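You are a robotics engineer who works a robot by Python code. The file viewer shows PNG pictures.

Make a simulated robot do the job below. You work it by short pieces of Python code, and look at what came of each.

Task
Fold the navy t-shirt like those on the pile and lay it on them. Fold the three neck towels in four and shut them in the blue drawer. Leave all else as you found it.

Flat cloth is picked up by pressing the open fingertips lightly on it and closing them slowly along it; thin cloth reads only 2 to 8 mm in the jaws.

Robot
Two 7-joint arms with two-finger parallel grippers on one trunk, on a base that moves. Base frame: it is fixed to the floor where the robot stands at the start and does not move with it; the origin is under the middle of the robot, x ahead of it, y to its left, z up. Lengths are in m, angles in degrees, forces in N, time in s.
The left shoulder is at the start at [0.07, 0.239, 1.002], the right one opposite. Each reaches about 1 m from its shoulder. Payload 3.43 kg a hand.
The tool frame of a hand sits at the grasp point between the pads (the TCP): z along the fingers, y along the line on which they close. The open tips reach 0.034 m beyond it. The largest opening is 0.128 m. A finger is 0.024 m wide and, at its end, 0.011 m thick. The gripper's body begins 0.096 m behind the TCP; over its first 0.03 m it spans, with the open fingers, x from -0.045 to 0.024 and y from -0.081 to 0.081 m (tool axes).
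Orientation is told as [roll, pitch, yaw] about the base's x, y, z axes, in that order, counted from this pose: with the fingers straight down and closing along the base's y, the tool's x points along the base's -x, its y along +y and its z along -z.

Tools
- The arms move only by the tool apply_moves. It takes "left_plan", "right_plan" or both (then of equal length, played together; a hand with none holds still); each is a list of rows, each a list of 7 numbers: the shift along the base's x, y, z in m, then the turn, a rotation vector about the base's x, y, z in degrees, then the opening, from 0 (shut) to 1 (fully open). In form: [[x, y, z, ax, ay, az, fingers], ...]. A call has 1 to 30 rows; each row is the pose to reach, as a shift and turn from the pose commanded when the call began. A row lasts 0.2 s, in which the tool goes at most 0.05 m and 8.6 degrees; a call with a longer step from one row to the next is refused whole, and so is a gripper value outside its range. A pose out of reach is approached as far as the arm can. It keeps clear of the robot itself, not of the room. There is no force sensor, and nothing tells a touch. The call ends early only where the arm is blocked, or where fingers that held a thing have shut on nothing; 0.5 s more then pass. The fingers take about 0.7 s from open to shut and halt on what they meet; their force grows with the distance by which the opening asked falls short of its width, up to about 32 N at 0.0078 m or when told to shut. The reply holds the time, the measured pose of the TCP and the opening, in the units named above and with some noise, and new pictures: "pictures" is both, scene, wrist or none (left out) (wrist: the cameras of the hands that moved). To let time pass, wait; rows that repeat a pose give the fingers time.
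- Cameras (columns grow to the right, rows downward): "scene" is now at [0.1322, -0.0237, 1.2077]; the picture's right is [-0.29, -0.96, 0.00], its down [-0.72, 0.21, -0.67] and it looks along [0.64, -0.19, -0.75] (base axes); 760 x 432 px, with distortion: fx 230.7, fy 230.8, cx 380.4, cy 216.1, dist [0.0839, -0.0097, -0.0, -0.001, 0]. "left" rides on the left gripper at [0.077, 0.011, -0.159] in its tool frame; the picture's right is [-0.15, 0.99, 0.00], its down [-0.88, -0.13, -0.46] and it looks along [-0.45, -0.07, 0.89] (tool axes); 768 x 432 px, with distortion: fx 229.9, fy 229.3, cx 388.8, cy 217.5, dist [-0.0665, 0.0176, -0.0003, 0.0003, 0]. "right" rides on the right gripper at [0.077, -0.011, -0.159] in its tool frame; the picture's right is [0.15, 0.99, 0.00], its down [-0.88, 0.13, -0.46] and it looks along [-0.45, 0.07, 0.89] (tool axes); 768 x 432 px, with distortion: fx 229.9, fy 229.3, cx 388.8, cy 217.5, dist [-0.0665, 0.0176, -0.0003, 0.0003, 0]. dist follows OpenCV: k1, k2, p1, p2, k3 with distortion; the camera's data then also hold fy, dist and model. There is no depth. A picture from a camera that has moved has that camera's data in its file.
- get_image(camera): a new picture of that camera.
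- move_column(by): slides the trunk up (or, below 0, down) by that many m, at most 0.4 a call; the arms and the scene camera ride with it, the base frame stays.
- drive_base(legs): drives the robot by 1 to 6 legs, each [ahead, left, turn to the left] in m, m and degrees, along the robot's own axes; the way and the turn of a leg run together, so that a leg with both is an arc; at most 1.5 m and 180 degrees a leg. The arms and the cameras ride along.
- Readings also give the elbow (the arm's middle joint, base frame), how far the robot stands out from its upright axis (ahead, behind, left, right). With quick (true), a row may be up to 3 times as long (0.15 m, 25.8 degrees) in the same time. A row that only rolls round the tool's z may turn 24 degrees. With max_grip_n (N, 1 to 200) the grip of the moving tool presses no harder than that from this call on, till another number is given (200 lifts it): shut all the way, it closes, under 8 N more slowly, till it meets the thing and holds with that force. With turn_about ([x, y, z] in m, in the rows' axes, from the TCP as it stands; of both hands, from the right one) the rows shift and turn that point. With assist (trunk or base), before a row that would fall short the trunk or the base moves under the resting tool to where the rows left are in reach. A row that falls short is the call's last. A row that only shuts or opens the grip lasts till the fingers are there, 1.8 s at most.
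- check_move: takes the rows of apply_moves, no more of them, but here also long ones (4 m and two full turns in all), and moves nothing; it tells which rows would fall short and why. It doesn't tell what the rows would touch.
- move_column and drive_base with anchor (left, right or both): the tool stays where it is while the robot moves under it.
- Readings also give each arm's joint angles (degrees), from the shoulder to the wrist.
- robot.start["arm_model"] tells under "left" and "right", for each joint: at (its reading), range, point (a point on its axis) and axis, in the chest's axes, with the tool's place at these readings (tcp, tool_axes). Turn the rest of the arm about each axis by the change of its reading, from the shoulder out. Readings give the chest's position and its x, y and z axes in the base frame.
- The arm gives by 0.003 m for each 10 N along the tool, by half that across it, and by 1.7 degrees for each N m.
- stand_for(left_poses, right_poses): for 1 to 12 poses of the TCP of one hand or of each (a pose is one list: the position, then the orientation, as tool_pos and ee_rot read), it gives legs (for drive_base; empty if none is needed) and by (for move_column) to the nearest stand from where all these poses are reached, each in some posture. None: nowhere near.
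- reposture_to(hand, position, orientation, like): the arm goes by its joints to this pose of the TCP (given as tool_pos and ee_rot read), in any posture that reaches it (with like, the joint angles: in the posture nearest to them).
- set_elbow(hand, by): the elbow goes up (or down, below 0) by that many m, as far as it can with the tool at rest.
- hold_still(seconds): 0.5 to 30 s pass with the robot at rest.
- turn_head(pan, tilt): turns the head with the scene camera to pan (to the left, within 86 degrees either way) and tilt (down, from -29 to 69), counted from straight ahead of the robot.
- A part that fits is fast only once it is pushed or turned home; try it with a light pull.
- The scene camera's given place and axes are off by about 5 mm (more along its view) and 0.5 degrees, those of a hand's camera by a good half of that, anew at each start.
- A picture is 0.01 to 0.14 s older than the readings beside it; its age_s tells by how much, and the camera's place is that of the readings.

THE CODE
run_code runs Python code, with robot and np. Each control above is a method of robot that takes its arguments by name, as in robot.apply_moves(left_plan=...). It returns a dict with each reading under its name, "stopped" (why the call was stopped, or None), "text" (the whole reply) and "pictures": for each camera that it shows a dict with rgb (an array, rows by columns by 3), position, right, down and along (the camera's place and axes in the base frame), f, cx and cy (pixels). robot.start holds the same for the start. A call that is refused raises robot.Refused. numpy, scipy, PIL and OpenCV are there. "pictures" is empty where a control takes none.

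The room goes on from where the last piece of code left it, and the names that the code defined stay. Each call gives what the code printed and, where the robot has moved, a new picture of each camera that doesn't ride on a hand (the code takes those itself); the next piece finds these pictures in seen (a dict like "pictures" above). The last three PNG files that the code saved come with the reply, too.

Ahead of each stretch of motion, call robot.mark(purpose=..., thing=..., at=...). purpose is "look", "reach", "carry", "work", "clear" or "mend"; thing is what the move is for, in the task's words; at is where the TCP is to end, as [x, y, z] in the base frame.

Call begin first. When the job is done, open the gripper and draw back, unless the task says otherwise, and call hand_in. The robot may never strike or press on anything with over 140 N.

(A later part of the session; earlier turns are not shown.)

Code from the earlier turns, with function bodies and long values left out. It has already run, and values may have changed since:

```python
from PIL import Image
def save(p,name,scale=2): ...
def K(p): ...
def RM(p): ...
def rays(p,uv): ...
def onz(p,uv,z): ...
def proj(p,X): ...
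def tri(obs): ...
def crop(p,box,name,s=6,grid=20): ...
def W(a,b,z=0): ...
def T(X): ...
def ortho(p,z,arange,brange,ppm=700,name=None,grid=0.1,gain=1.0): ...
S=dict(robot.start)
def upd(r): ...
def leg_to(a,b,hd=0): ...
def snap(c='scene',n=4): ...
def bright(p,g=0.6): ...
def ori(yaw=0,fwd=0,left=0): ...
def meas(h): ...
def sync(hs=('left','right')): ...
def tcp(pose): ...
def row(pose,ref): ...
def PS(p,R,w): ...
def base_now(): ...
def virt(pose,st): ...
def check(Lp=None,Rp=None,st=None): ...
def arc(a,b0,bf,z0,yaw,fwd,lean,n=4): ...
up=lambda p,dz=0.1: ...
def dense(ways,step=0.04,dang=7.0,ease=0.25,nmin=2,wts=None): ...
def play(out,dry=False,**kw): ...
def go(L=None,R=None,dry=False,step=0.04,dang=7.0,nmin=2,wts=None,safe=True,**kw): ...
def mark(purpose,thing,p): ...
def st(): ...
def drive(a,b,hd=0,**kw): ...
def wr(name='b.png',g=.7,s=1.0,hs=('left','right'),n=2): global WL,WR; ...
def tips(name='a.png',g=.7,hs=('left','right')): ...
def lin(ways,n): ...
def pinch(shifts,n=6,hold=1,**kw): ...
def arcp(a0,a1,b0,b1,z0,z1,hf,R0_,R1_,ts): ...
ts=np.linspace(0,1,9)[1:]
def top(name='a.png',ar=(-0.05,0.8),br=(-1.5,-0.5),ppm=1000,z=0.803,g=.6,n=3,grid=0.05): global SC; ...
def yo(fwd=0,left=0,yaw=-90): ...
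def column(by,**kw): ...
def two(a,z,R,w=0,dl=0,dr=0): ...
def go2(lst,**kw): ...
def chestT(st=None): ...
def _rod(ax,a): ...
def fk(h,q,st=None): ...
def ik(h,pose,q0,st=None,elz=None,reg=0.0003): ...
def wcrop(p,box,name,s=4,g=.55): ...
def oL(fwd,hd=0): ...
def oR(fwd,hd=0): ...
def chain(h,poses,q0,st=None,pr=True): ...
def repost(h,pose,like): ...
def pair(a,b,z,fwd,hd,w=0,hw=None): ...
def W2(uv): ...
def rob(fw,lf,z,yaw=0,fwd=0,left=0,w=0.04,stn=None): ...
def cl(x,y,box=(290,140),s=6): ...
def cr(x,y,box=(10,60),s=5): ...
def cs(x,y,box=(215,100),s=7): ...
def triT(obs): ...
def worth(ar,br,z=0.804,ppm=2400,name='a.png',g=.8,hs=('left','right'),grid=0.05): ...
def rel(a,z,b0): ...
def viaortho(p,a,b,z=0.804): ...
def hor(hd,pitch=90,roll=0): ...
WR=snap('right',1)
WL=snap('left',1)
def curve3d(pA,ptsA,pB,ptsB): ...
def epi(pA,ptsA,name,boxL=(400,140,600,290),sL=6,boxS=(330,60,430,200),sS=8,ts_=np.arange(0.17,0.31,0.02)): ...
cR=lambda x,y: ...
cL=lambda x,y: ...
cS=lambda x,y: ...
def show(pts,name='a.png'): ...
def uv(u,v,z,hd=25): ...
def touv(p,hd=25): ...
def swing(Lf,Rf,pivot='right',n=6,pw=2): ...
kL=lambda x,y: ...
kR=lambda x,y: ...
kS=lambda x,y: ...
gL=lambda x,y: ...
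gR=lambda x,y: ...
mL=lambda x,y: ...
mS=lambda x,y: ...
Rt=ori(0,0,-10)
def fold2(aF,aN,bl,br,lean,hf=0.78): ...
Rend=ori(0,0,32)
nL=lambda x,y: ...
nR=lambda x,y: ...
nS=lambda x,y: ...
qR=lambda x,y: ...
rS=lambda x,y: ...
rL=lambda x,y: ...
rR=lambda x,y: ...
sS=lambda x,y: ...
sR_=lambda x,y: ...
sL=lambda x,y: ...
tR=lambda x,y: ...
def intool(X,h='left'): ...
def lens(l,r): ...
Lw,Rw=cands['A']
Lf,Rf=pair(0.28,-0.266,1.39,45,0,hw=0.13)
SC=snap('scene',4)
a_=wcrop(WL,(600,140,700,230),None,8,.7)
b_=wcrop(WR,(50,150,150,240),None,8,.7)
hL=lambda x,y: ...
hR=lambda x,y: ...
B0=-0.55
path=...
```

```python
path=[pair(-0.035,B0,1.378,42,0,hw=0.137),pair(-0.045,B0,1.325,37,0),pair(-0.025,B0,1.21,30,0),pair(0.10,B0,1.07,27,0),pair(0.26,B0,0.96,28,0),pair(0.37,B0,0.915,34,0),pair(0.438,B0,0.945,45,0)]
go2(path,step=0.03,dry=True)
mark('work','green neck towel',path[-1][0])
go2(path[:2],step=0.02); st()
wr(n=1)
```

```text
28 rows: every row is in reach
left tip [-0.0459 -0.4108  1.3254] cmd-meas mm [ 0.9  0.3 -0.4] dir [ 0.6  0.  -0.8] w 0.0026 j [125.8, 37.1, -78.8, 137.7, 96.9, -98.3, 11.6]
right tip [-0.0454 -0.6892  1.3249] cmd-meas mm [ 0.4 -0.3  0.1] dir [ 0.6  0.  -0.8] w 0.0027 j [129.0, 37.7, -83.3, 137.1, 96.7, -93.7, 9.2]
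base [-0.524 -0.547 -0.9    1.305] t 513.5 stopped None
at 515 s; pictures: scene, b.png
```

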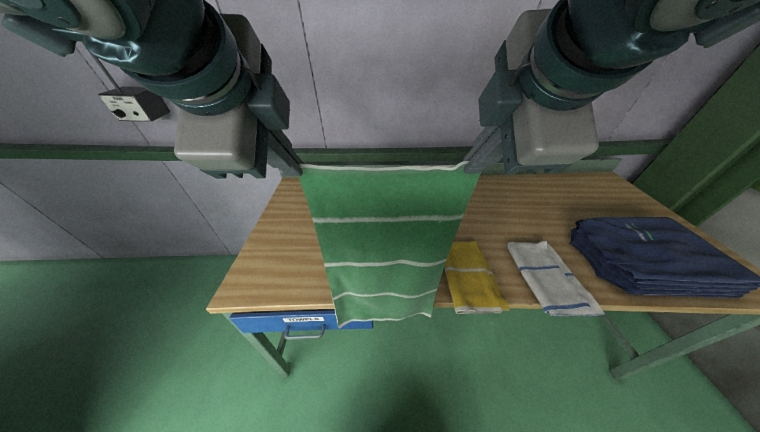

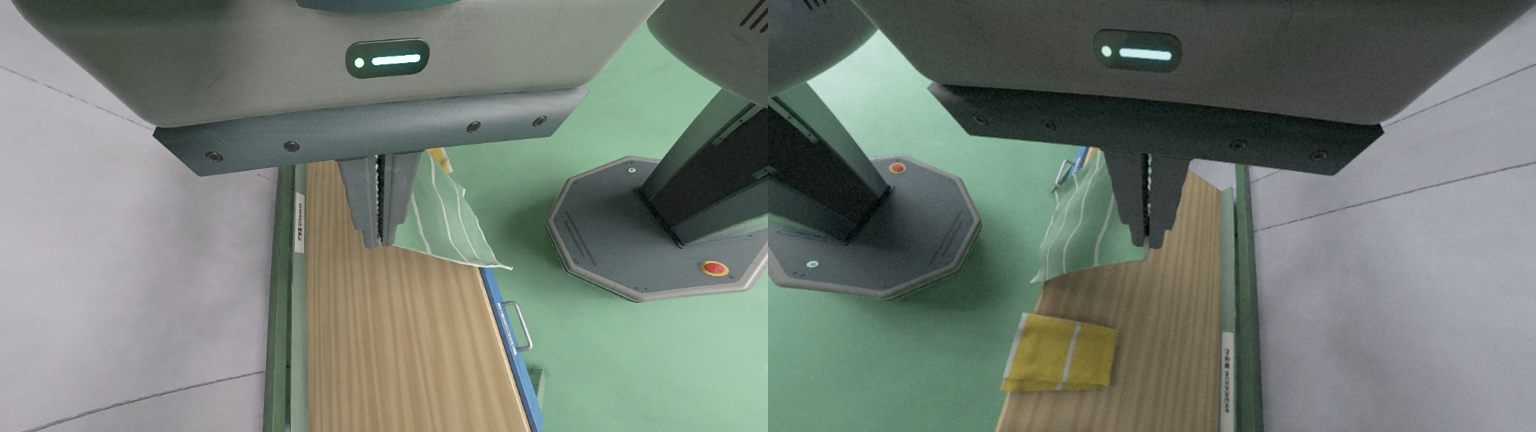

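```python
DR3=(snap('scene',3),snap('left',3))
go2(path[2:],step=0.03); st()
top('a.png',ar=(-0.12,0.55),br=(-1.0,-0.25),ppm=1300)
```

```text
left tip [ 0.4373 -0.4115  0.9449] cmd-meas mm [0.7 1.  0.1] dir [ 0.7  -0.   -0.71] w 0.0026 j [80.2, 15.5, -99.2, 53.3, 49.7, -44.5, -29.4]
right tip [ 0.4383 -0.69    0.9447] cmd-meas mm [-0.3  0.5  0.3] dir [ 0.7   0.   -0.71] w 0.0027 j [81.8, 13.2, -103.4, 50.6, 53.7, -41.6, -30.3]
base [-0.524 -0.547 -0.9    1.305] t 521.4 stopped None
at 522 s; pictures: scene, a.png
```

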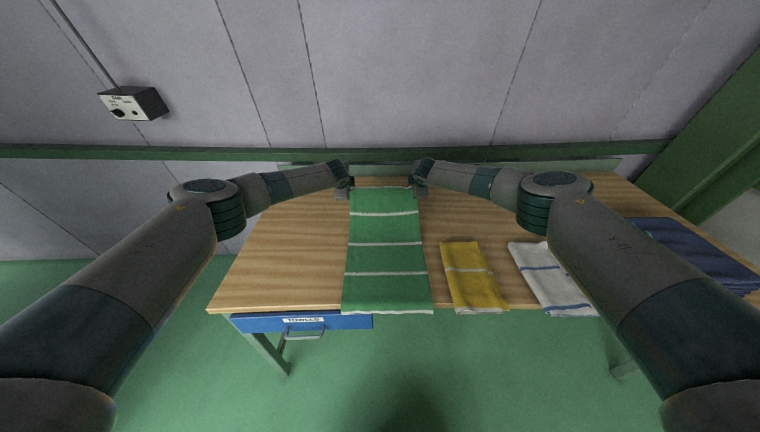

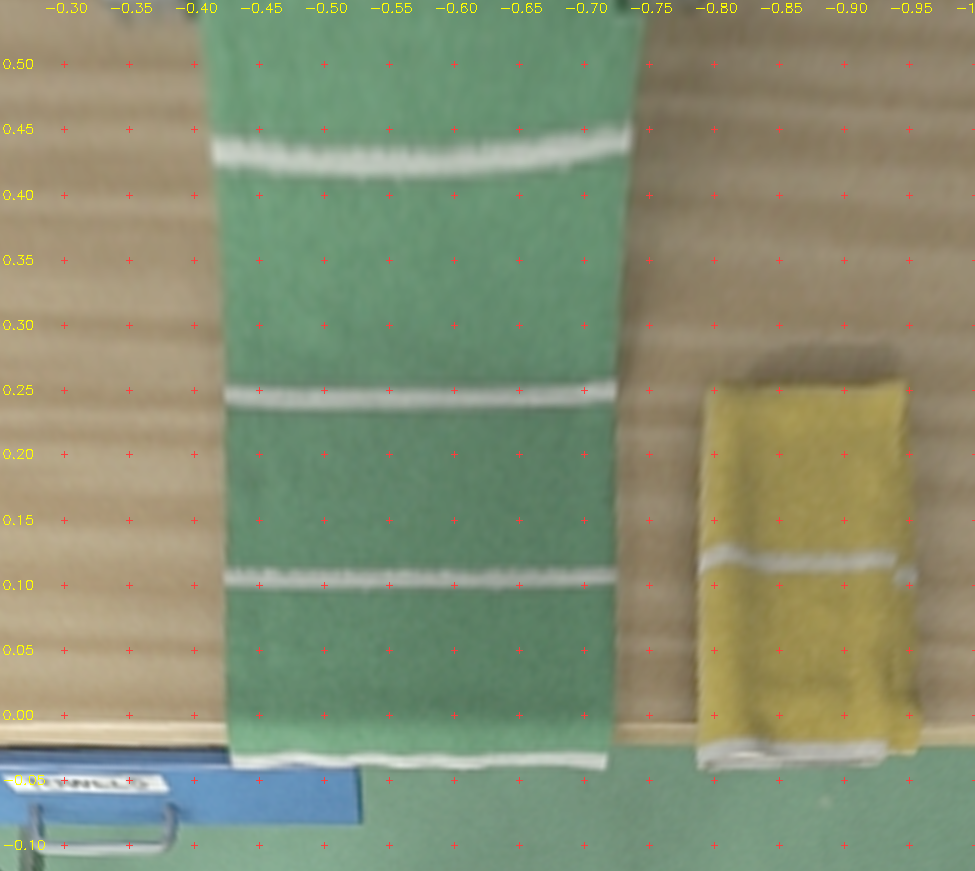

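```python
path=[pair(0.35,B0,1.005,38,0),pair(0.21,B0-0.002,1.01,34,0),pair(0.09,B0-0.004,0.945,40,0)]
mark('work','green neck towel',path[-1][0])
go2(path,step=0.03); st()
wr(n=2)
worth((-0.1,0.3),((-0.52,-0.35),(-0.78,-0.61)),ppm=2400,name='c.png')
```

```text
left tip [ 0.0884 -0.4152  0.9455] cmd-meas mm [ 1.6  0.7 -0.5] dir [ 0.64 -0.   -0.77] w 0.0026 j [81.2, 35.9, -107.1, 128.0, 30.2, -84.0, 13.0]
right tip [ 0.0893 -0.6938  0.945 ] cmd-meas mm [0.7 0.3 0. ] dir [ 0.64  0.   -0.77] w 0.0027 j [84.4, 35.6, -111.2, 127.5, 30.1, -80.6, 14.2]
base [-0.524 -0.547 -0.9    1.305] t 525.2 stopped None
at 526 s; pictures: scene, b.png, c.png
```

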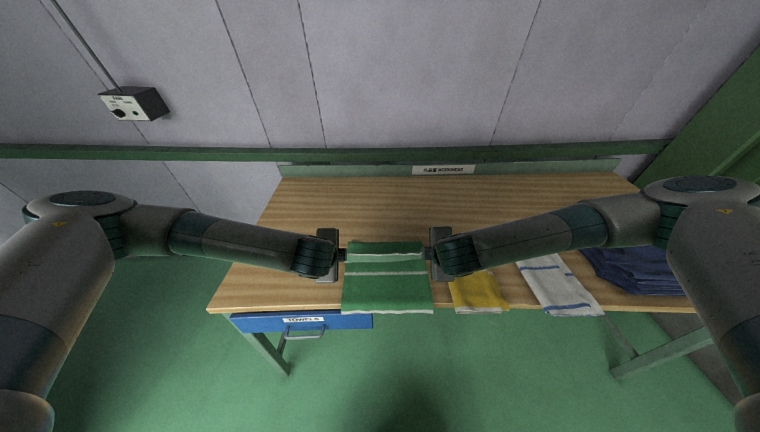

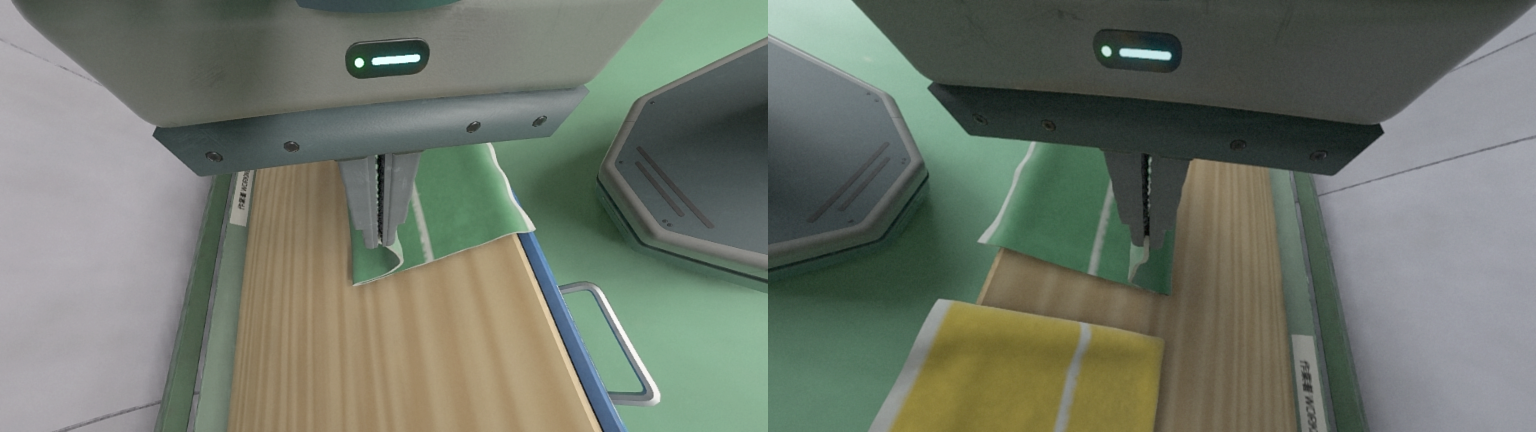

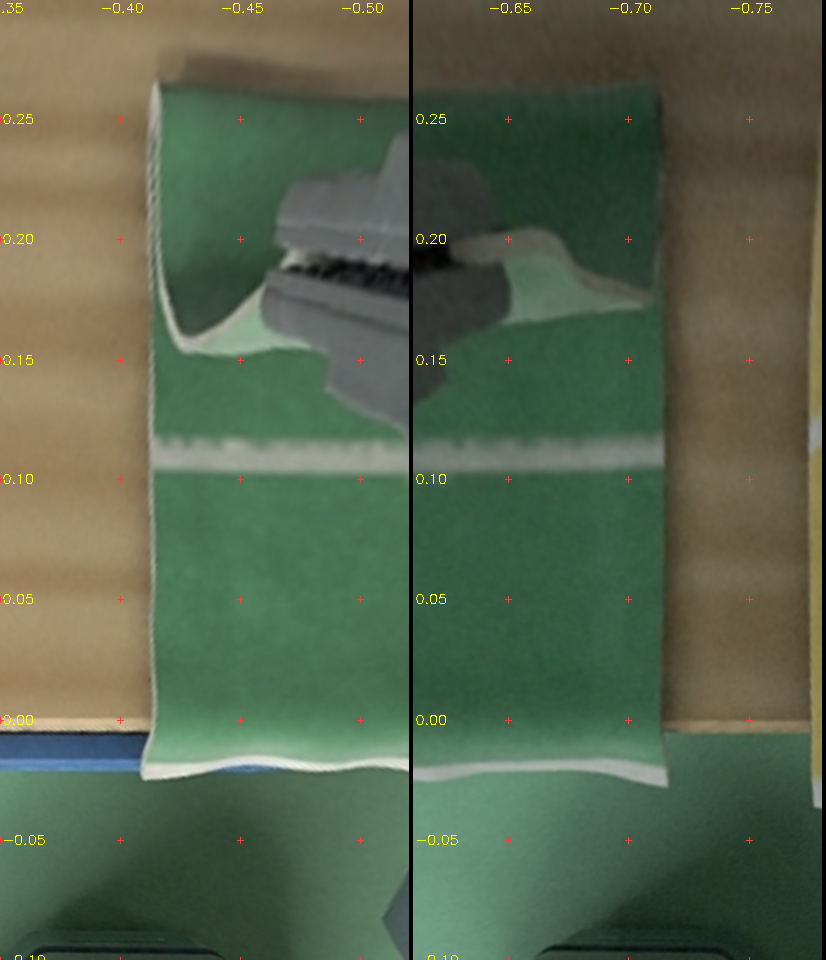

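```python
DR4=WL
path=[pair(0.032,-0.556,0.878,42,0),pair(-0.011,-0.5565,0.825,46,0)]
mark('work','green neck towel',path[-1][0])
go2(path,step=0.02); st()
wr(n=3); DR5=WL
worth((-0.1,0.3),((-0.52,-0.35),(-0.78,-0.61)),ppm=2400,name='c.png',z=0.806)
```

```text
left tip [-0.0124 -0.4176  0.8252] cmd-meas mm [ 1.4  0.6 -0.2] dir [ 0.72 -0.   -0.7 ] w 0.0026 j [62.6, 32.2, -118.3, 130.2, 0.7, -94.8, 24.4]
right tip [-0.0115 -0.696   0.8247] cmd-meas mm [0.5 0.  0.3] dir [ 0.72  0.   -0.69] w 0.0027 j [65.2, 33.0, -121.5, 130.2, 0.0, -92.1, 25.5]
base [-0.524 -0.547 -0.9    1.304] t 528.3 stopped None
at 529 s; pictures: scene, b.png, c.png
```

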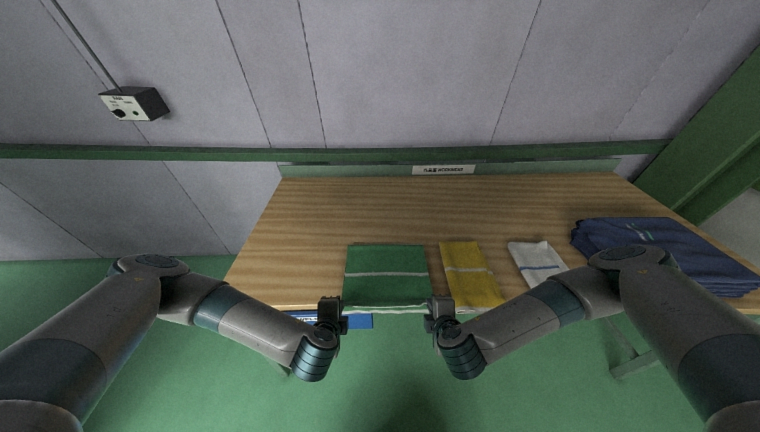

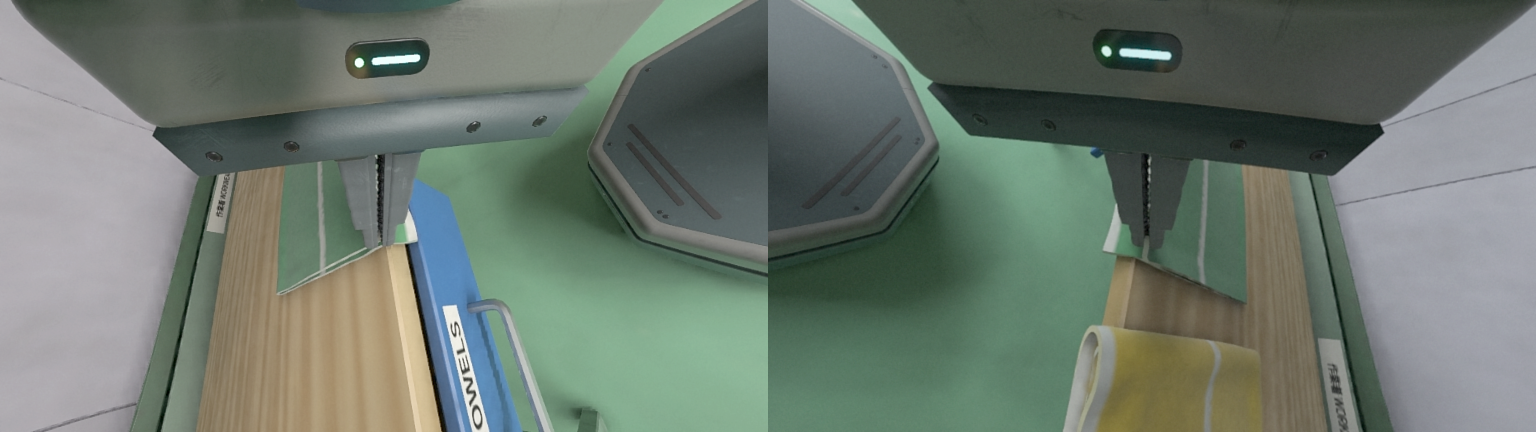

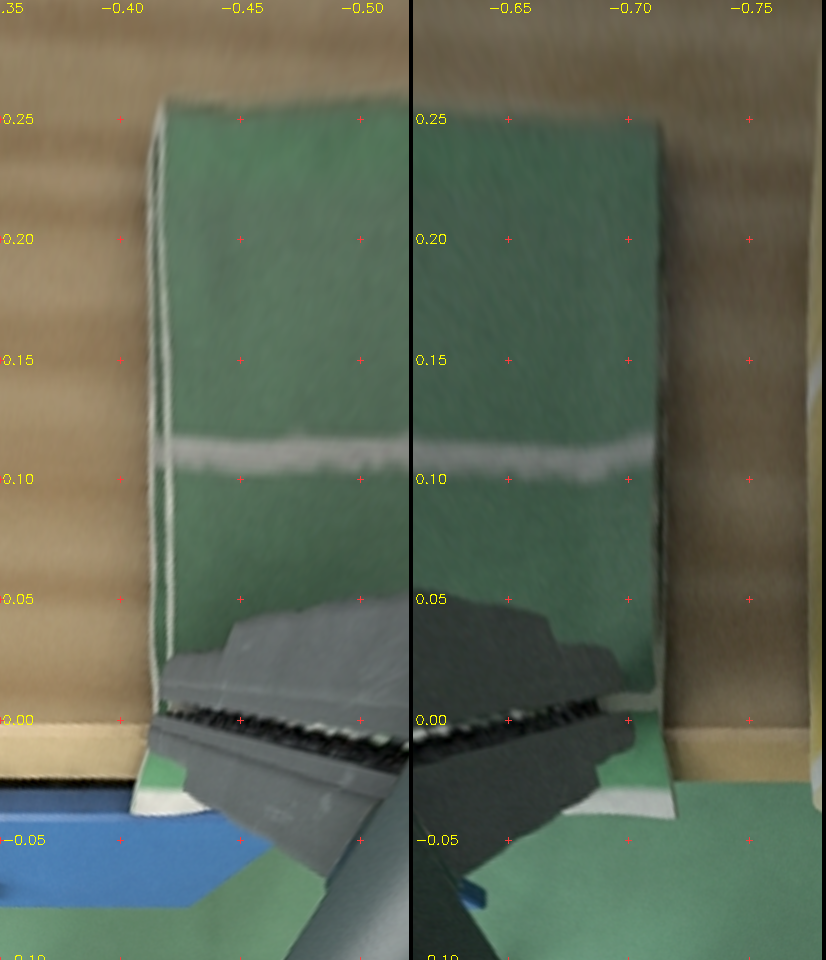

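```python
STN=(-0.35,-0.63,0,1.304)
preL=virt(PS([0.226,-0.426,0.91],Rt,0.034),STN); preR=virt(PS([0.013,-0.426,0.91],Rt,0.034),STN)
a1=pair(-0.014,-0.555,0.826,46,0,w=0.02); a2=pair(-0.046,-0.555,0.845,44,0,w=0.024)
Lw=[a2[0],PS([-0.03,-0.395,0.91],ori(-60,25,0),0.03),preL]
Rw=[a2[1],PS([-0.09,-0.63,0.91],ori(60,22,0),0.03),preR]
mark('clear','green neck towel',a2[0])
go([a1[0]],[a1[1]],nmin=3)
mark('reach','green neck towel',preL)
go(Lw,Rw,wts=[2.5,1,1])
mark('reach','green neck towel',np.array([0.226,-0.426,0.91]))
drive(*STN[:3]); st()
wr(n=2); worth(((0.12,0.32),(-0.08,0.12)),(-0.54,-0.34),ppm=3000,name='a.png',z=0.806)
```

```text
left tip [ 0.2237 -0.4229  0.9109] cmd-meas mm [0. 0. 0.] dir [ 0.   -0.17 -0.98] w 0.0338 j [65.7, 45.1, -75.6, 107.1, 77.7, -83.3, 59.2]
right tip [ 0.0114 -0.4239  0.9106] cmd-meas mm [0. 0. 0.] dir [ 0.   -0.18 -0.98] w 0.0318 j [74.4, -18.1, -97.0, 92.8, 78.8, -98.3, 112.4]
base [-0.348 -0.626  0.4    1.305] t 537.4 stopped None
at 537 s; pictures: scene, b.png, a.png
```

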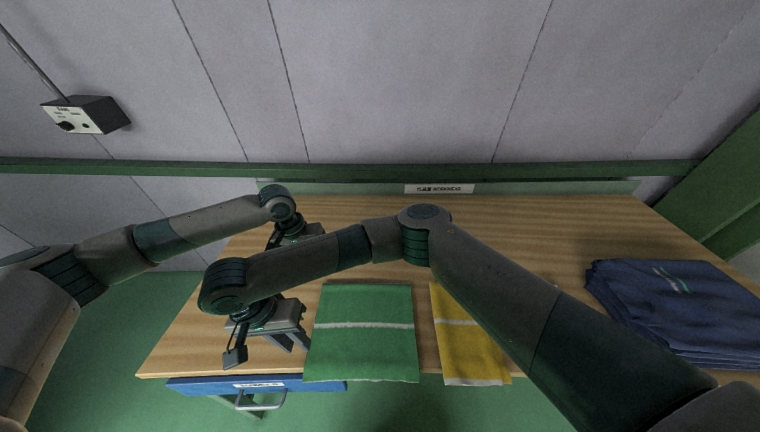

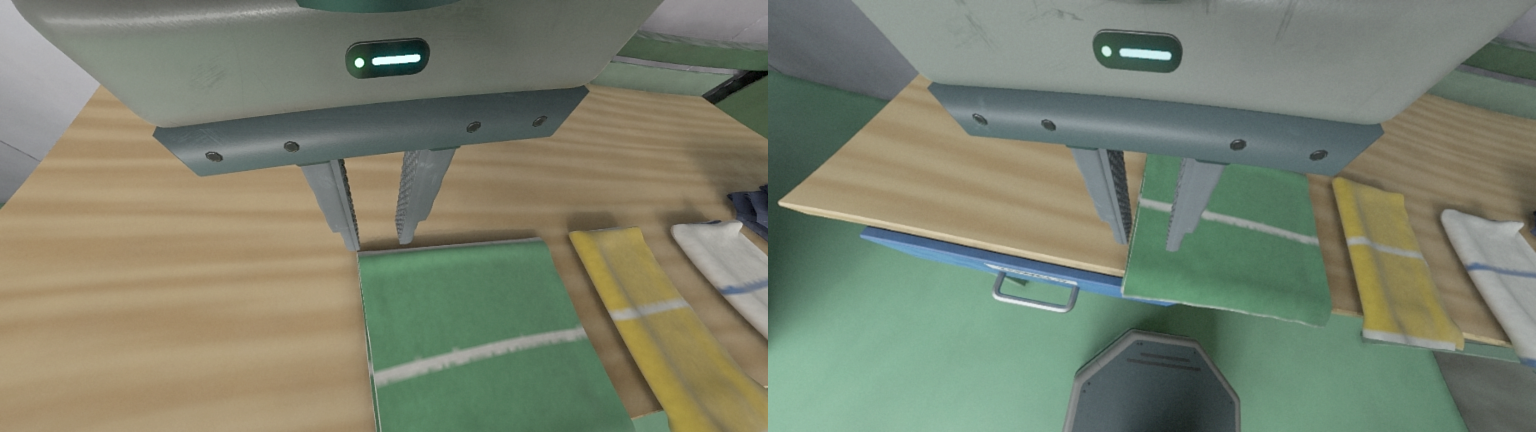

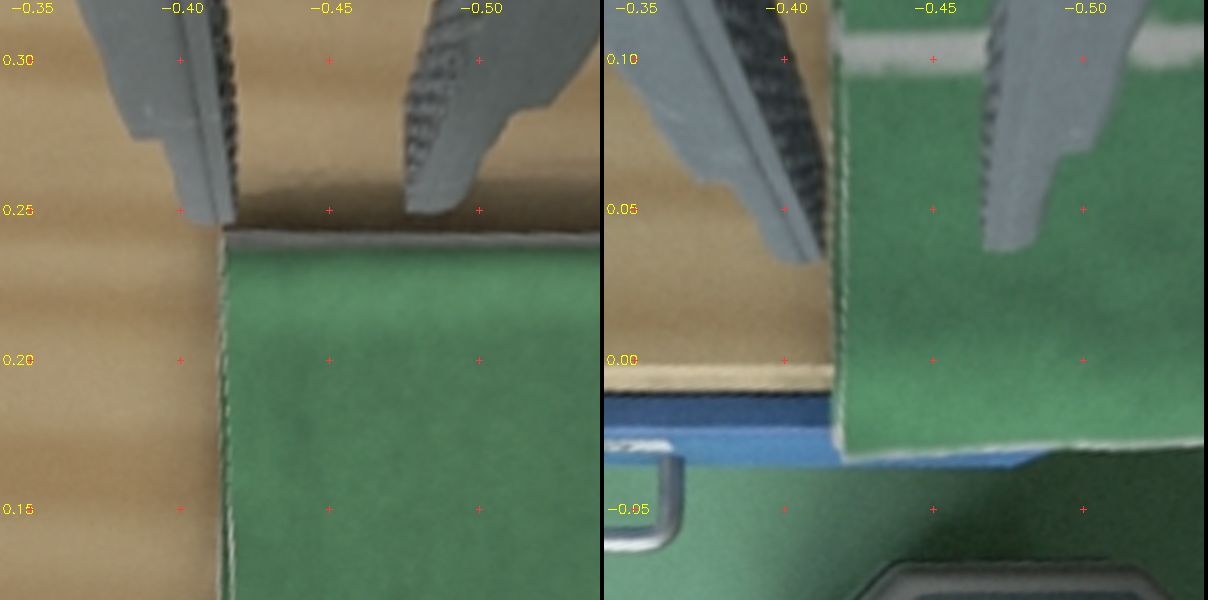

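```python
DR6=WR
gL_=PS([0.224,-0.426,0.8033],Rt,0.034); gR_=PS([0.013,-0.429,0.8033],Rt,0.034)
mark('reach','green neck towel',gL_)
go([up(gL_,0.025),gL_],[up(gR_,0.025),gR_],step=0.03,wts=[1,3])
pinch({'left':[0,-0.008,0],'right':[0,-0.008,0]}); st()
wr(n=2); tips('a.png')
```

```text
left tip [ 0.2237 -0.4329  0.806 ] cmd-meas mm [ 0.3 -1.1 -2.7] dir [-0.   -0.17 -0.99] w 0.007 j [57.3, 41.4, -78.2, 99.3, 70.1, -75.7, 55.6]
right tip [ 0.0141 -0.436   0.8052] cmd-meas mm [-1.1 -1.  -1.9] dir [ 0.   -0.17 -0.99] w 0.0075 j [66.6, -16.3, -105.5, 87.7, 70.6, -90.5, 108.8]
base [-0.348 -0.626  0.5    1.304] t 541.2 stopped None
at 541 s; pictures: scene, b.png, a.png
```

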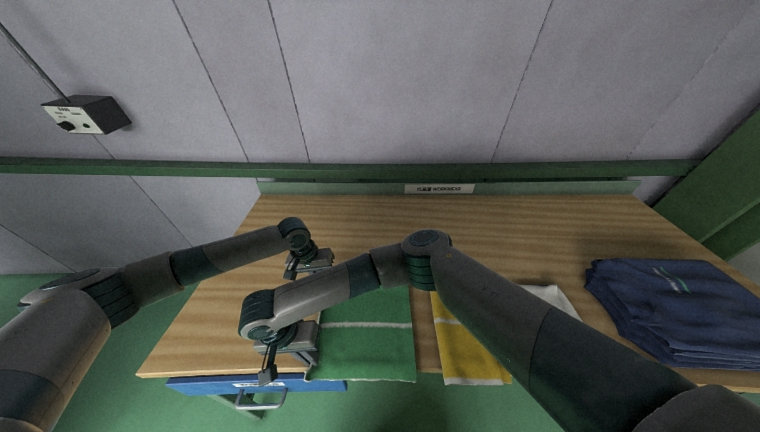

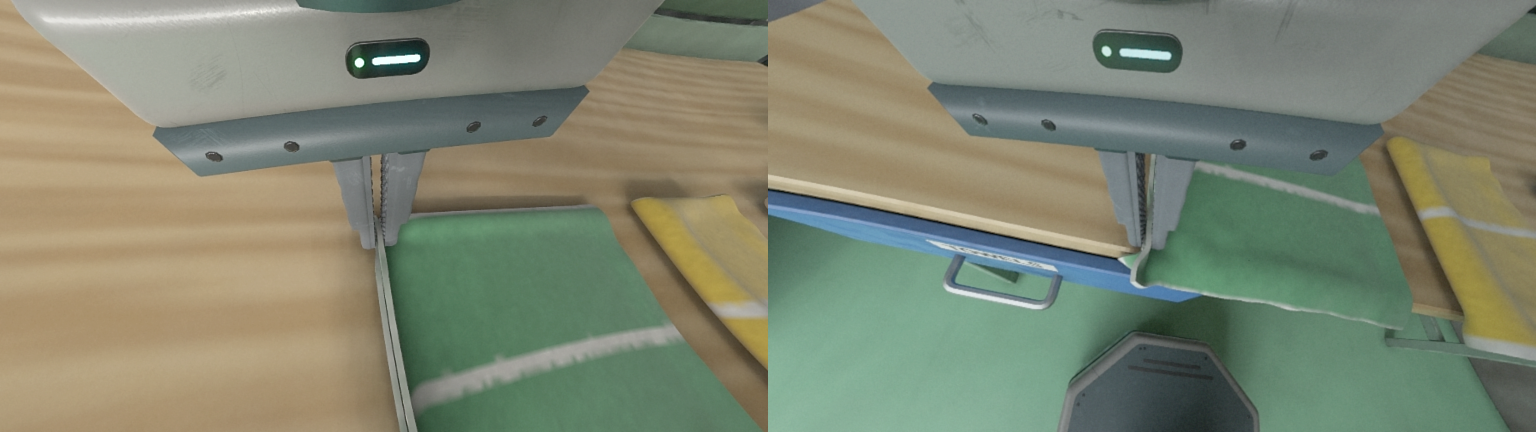

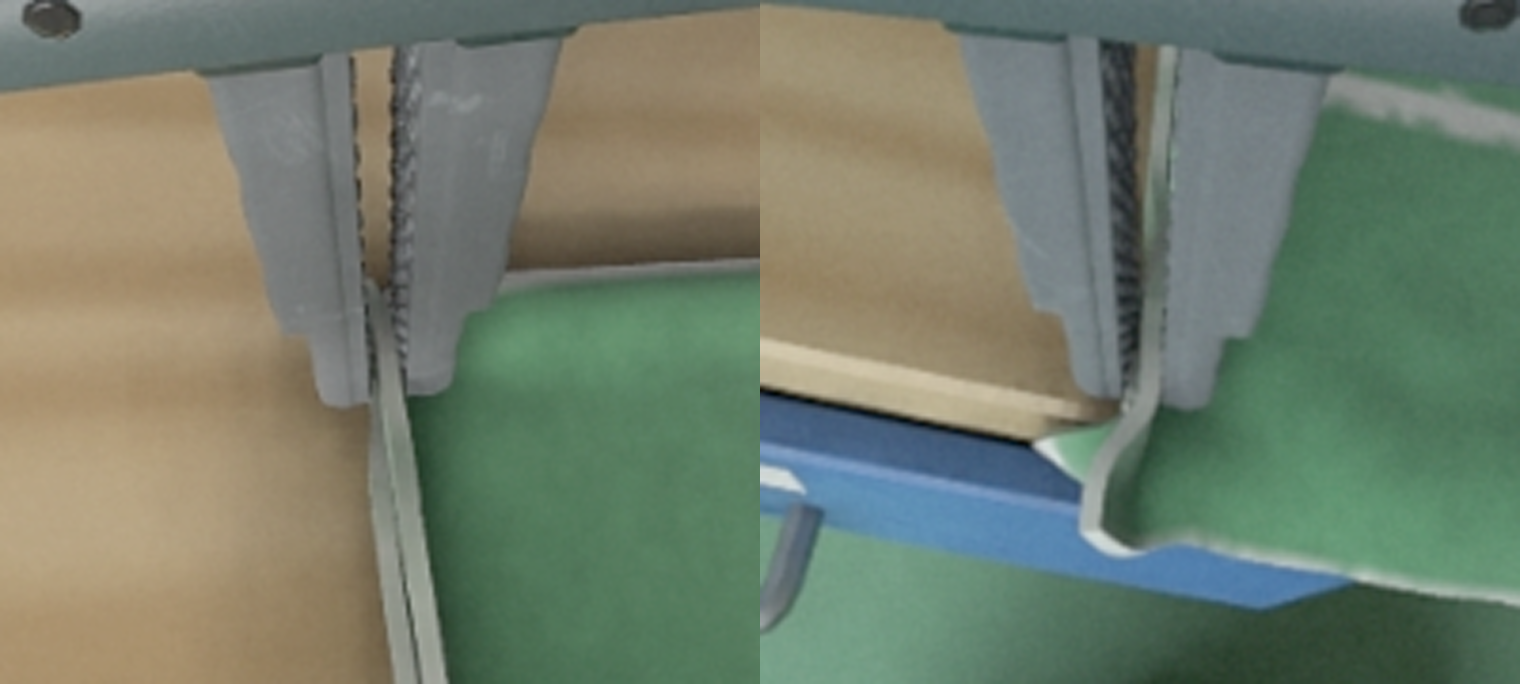

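```python
Fw=arcp(0.224,0.224,-0.434,-0.695,0.806,0.830,0.78,Rt,Rend,ts); Nw=arcp(0.013,0.013,-0.437,-0.696,0.806,0.830,0.78,Rt,Rend,ts)
mark('work','green neck towel',Fw[-1])
go(Fw[:3],Nw[:3],step=0.025); st()
wr(n=2); tips('a.png')
```

```text
left tip [ 0.2242 -0.5201  0.9092] cmd-meas mm [-0.2  0.  -0.1] dir [ 0.   0.1 -1. ] w 0.0061 j [69.9, 25.4, -81.7, 102.2, 70.3, -98.7, 74.6]
right tip [ 0.0136 -0.5228  0.9088] cmd-meas mm [-0.6  0.4 -0.5] dir [-0.    0.1  -0.99] w 0.0065 j [72.7, 4.5, -96.1, 120.8, 68.5, -87.4, 117.1]
base [-0.348 -0.626  0.4    1.305] t 543.2 stopped None
at 543 s; pictures: scene, b.png, a.png
```

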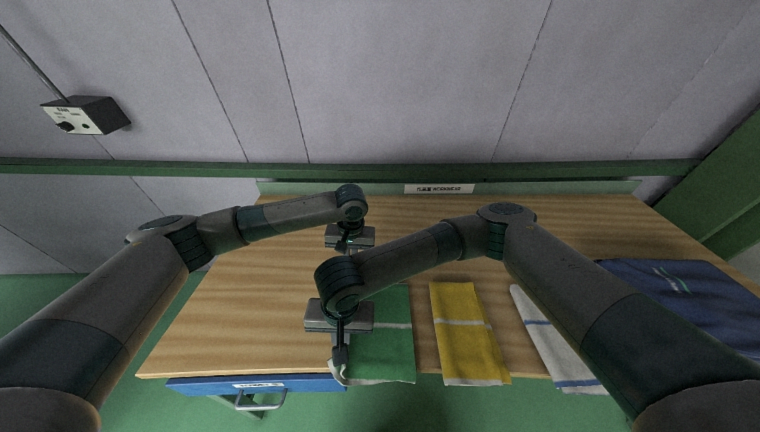

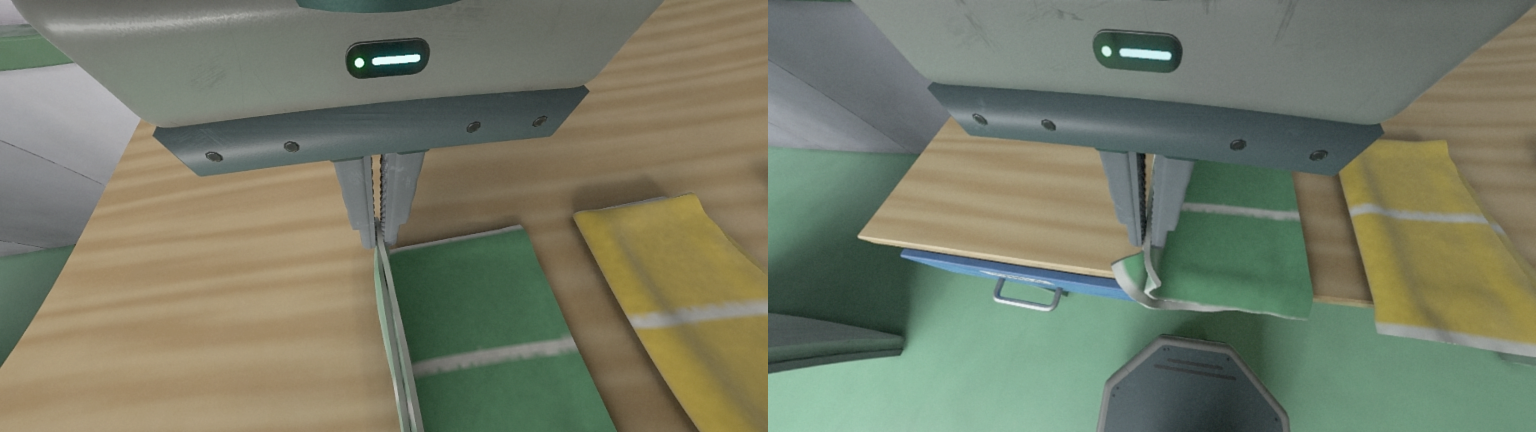

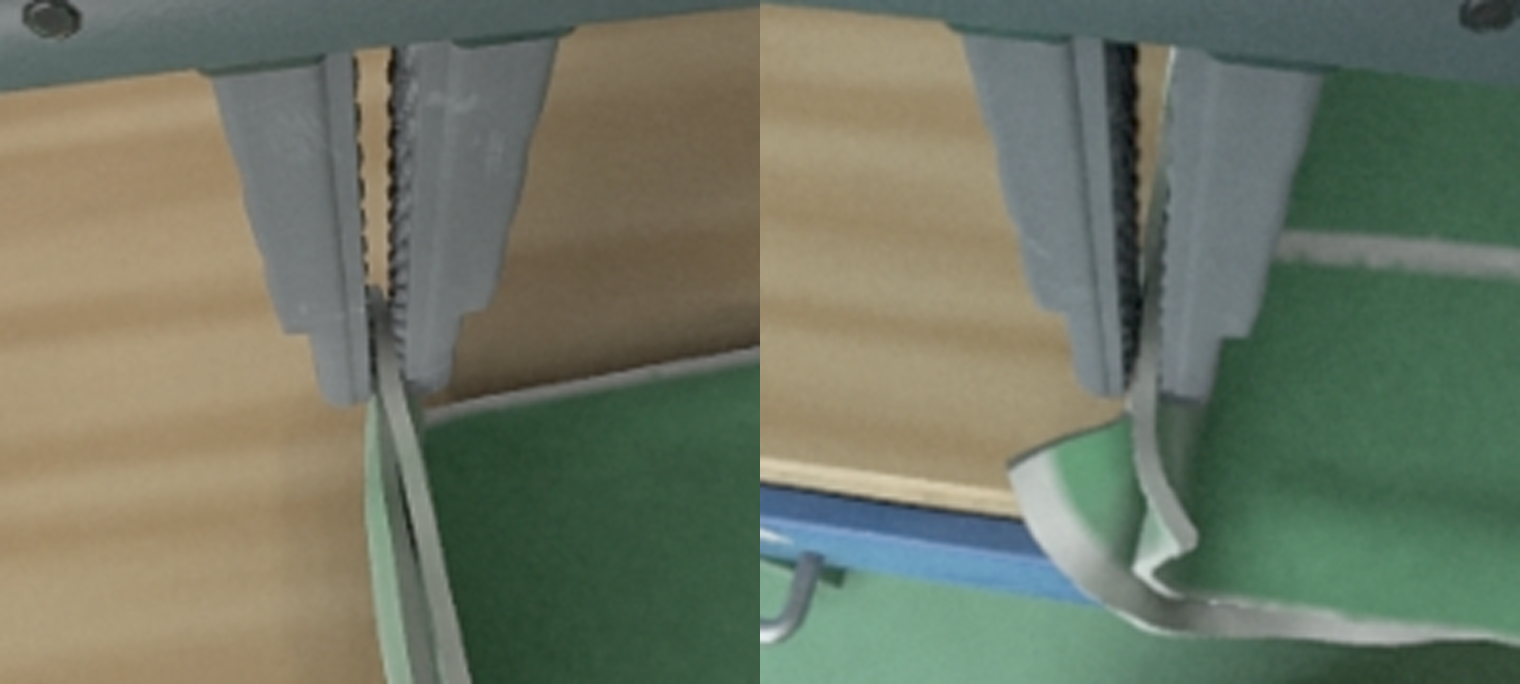

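```python
worth(((0.1,0.3),(-0.08,0.12)),(-0.8,-0.6),ppm=3000,name='c.png',z=0.806)
go(Fw[3:],Nw[3:],step=0.022); st()
wr(n=2); tips('a.png')
```

```text
left tip [ 0.2244 -0.6953  0.8297] cmd-meas mm [-0.4  0.3  0.3] dir [ 0.01  0.53 -0.85] w 0.006 j [72.5, -16.7, -106.9, 54.6, 74.0, -101.6, 75.1]
right tip [ 0.0134 -0.6965  0.8303] cmd-meas mm [-0.4  0.5 -0.3] dir [-0.01  0.53 -0.85] w 0.0065 j [56.9, 48.9, -99.3, 132.7, 51.1, -49.1, 88.8]
base [-0.348 -0.626  0.4    1.305] t 546.9 stopped None
at 549 s; pictures: scene, c.png, b.png, a.png
```

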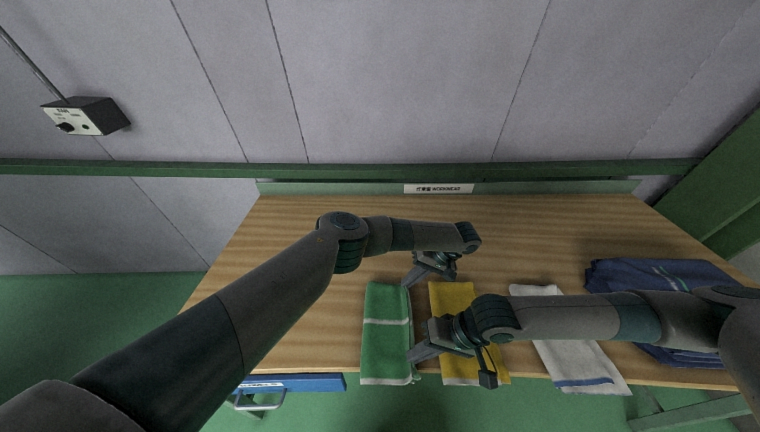

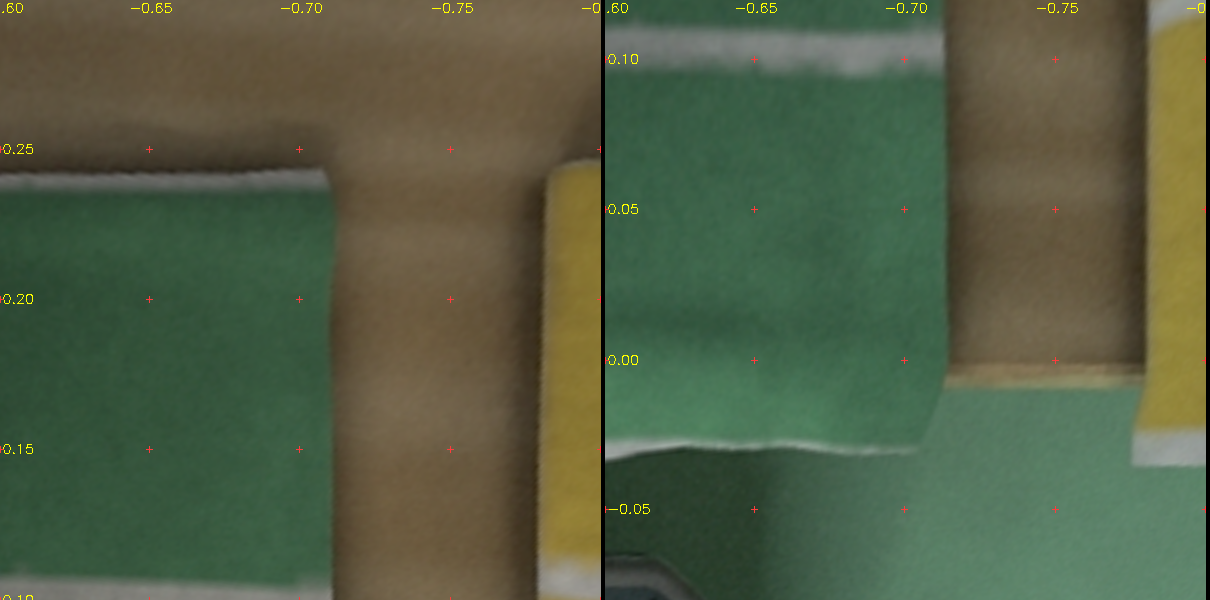

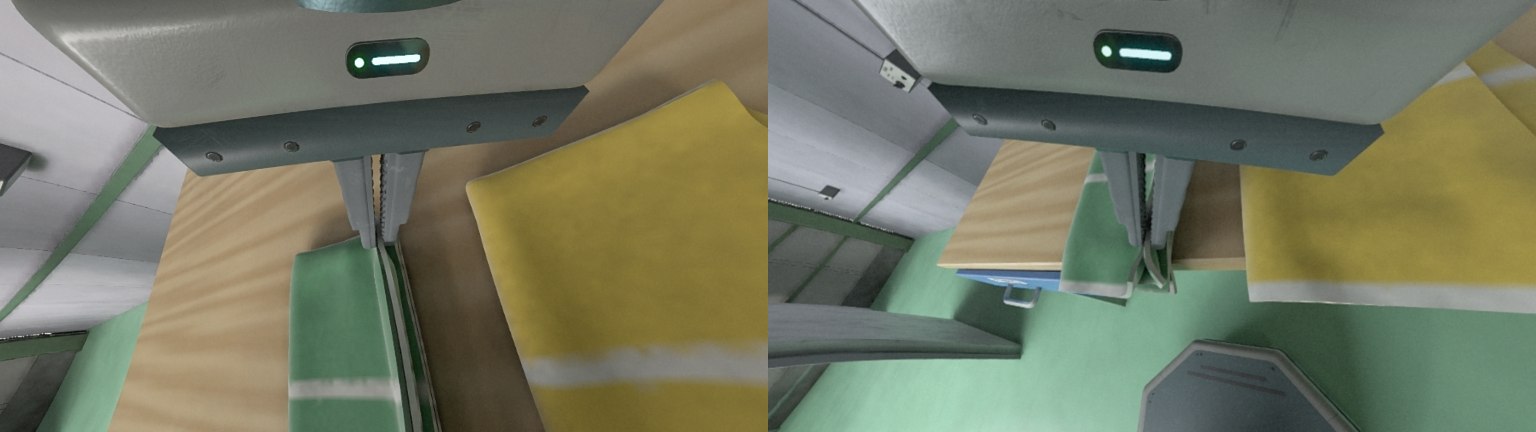

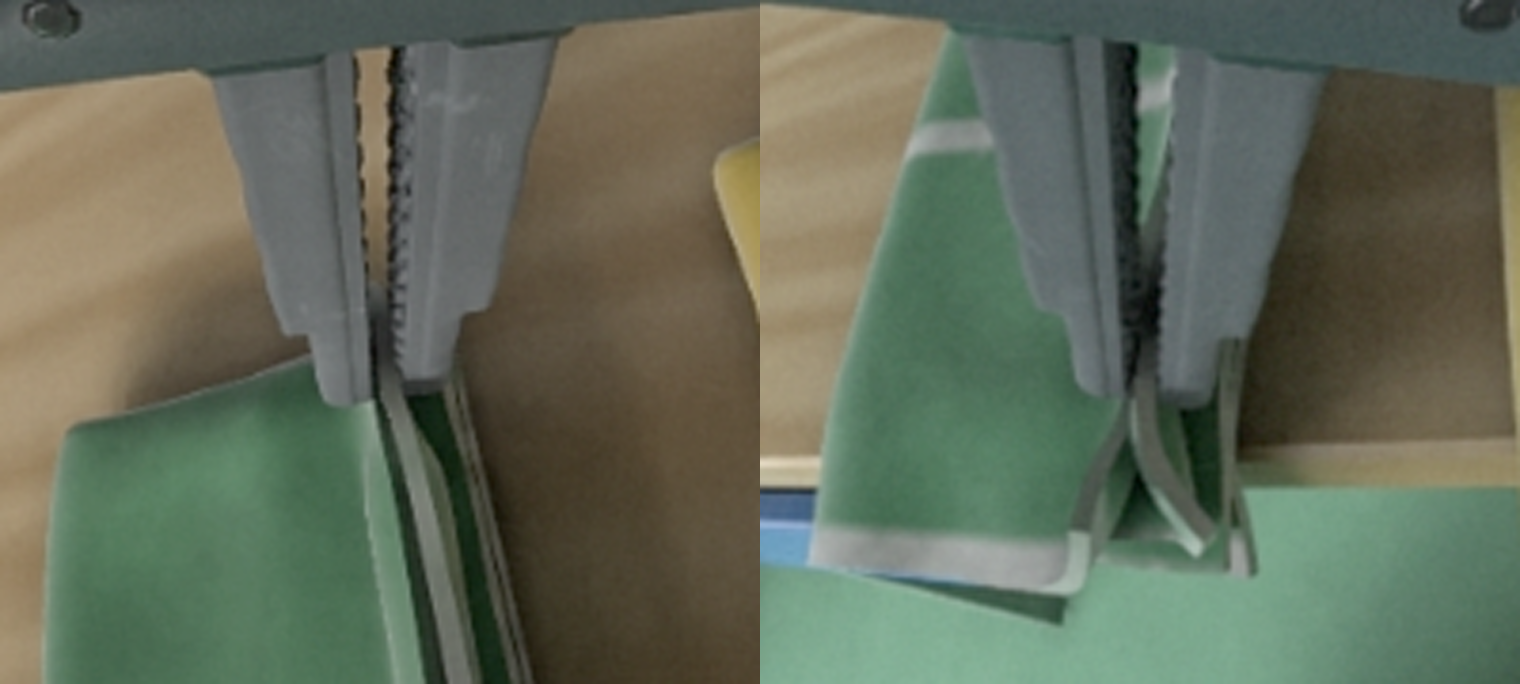

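```python
a_=wcrop(DR4,(545,265,675,415),None,5,.7); b_=wcrop(DR5,(440,280,570,430),None,5,.7); c_=wcrop(DR6,(210,240,340,330),None,5,.7)
Image.fromarray(np.hstack([a_,b_,np.pad(c_,((0,300),(0,0),(0,0)))])).save('a.png')
crop(bright(DR3[0],.7),(215,295,385,355),'b.png',9,0)
```

```text
at 549 s; pictures: a.png, b.png
```

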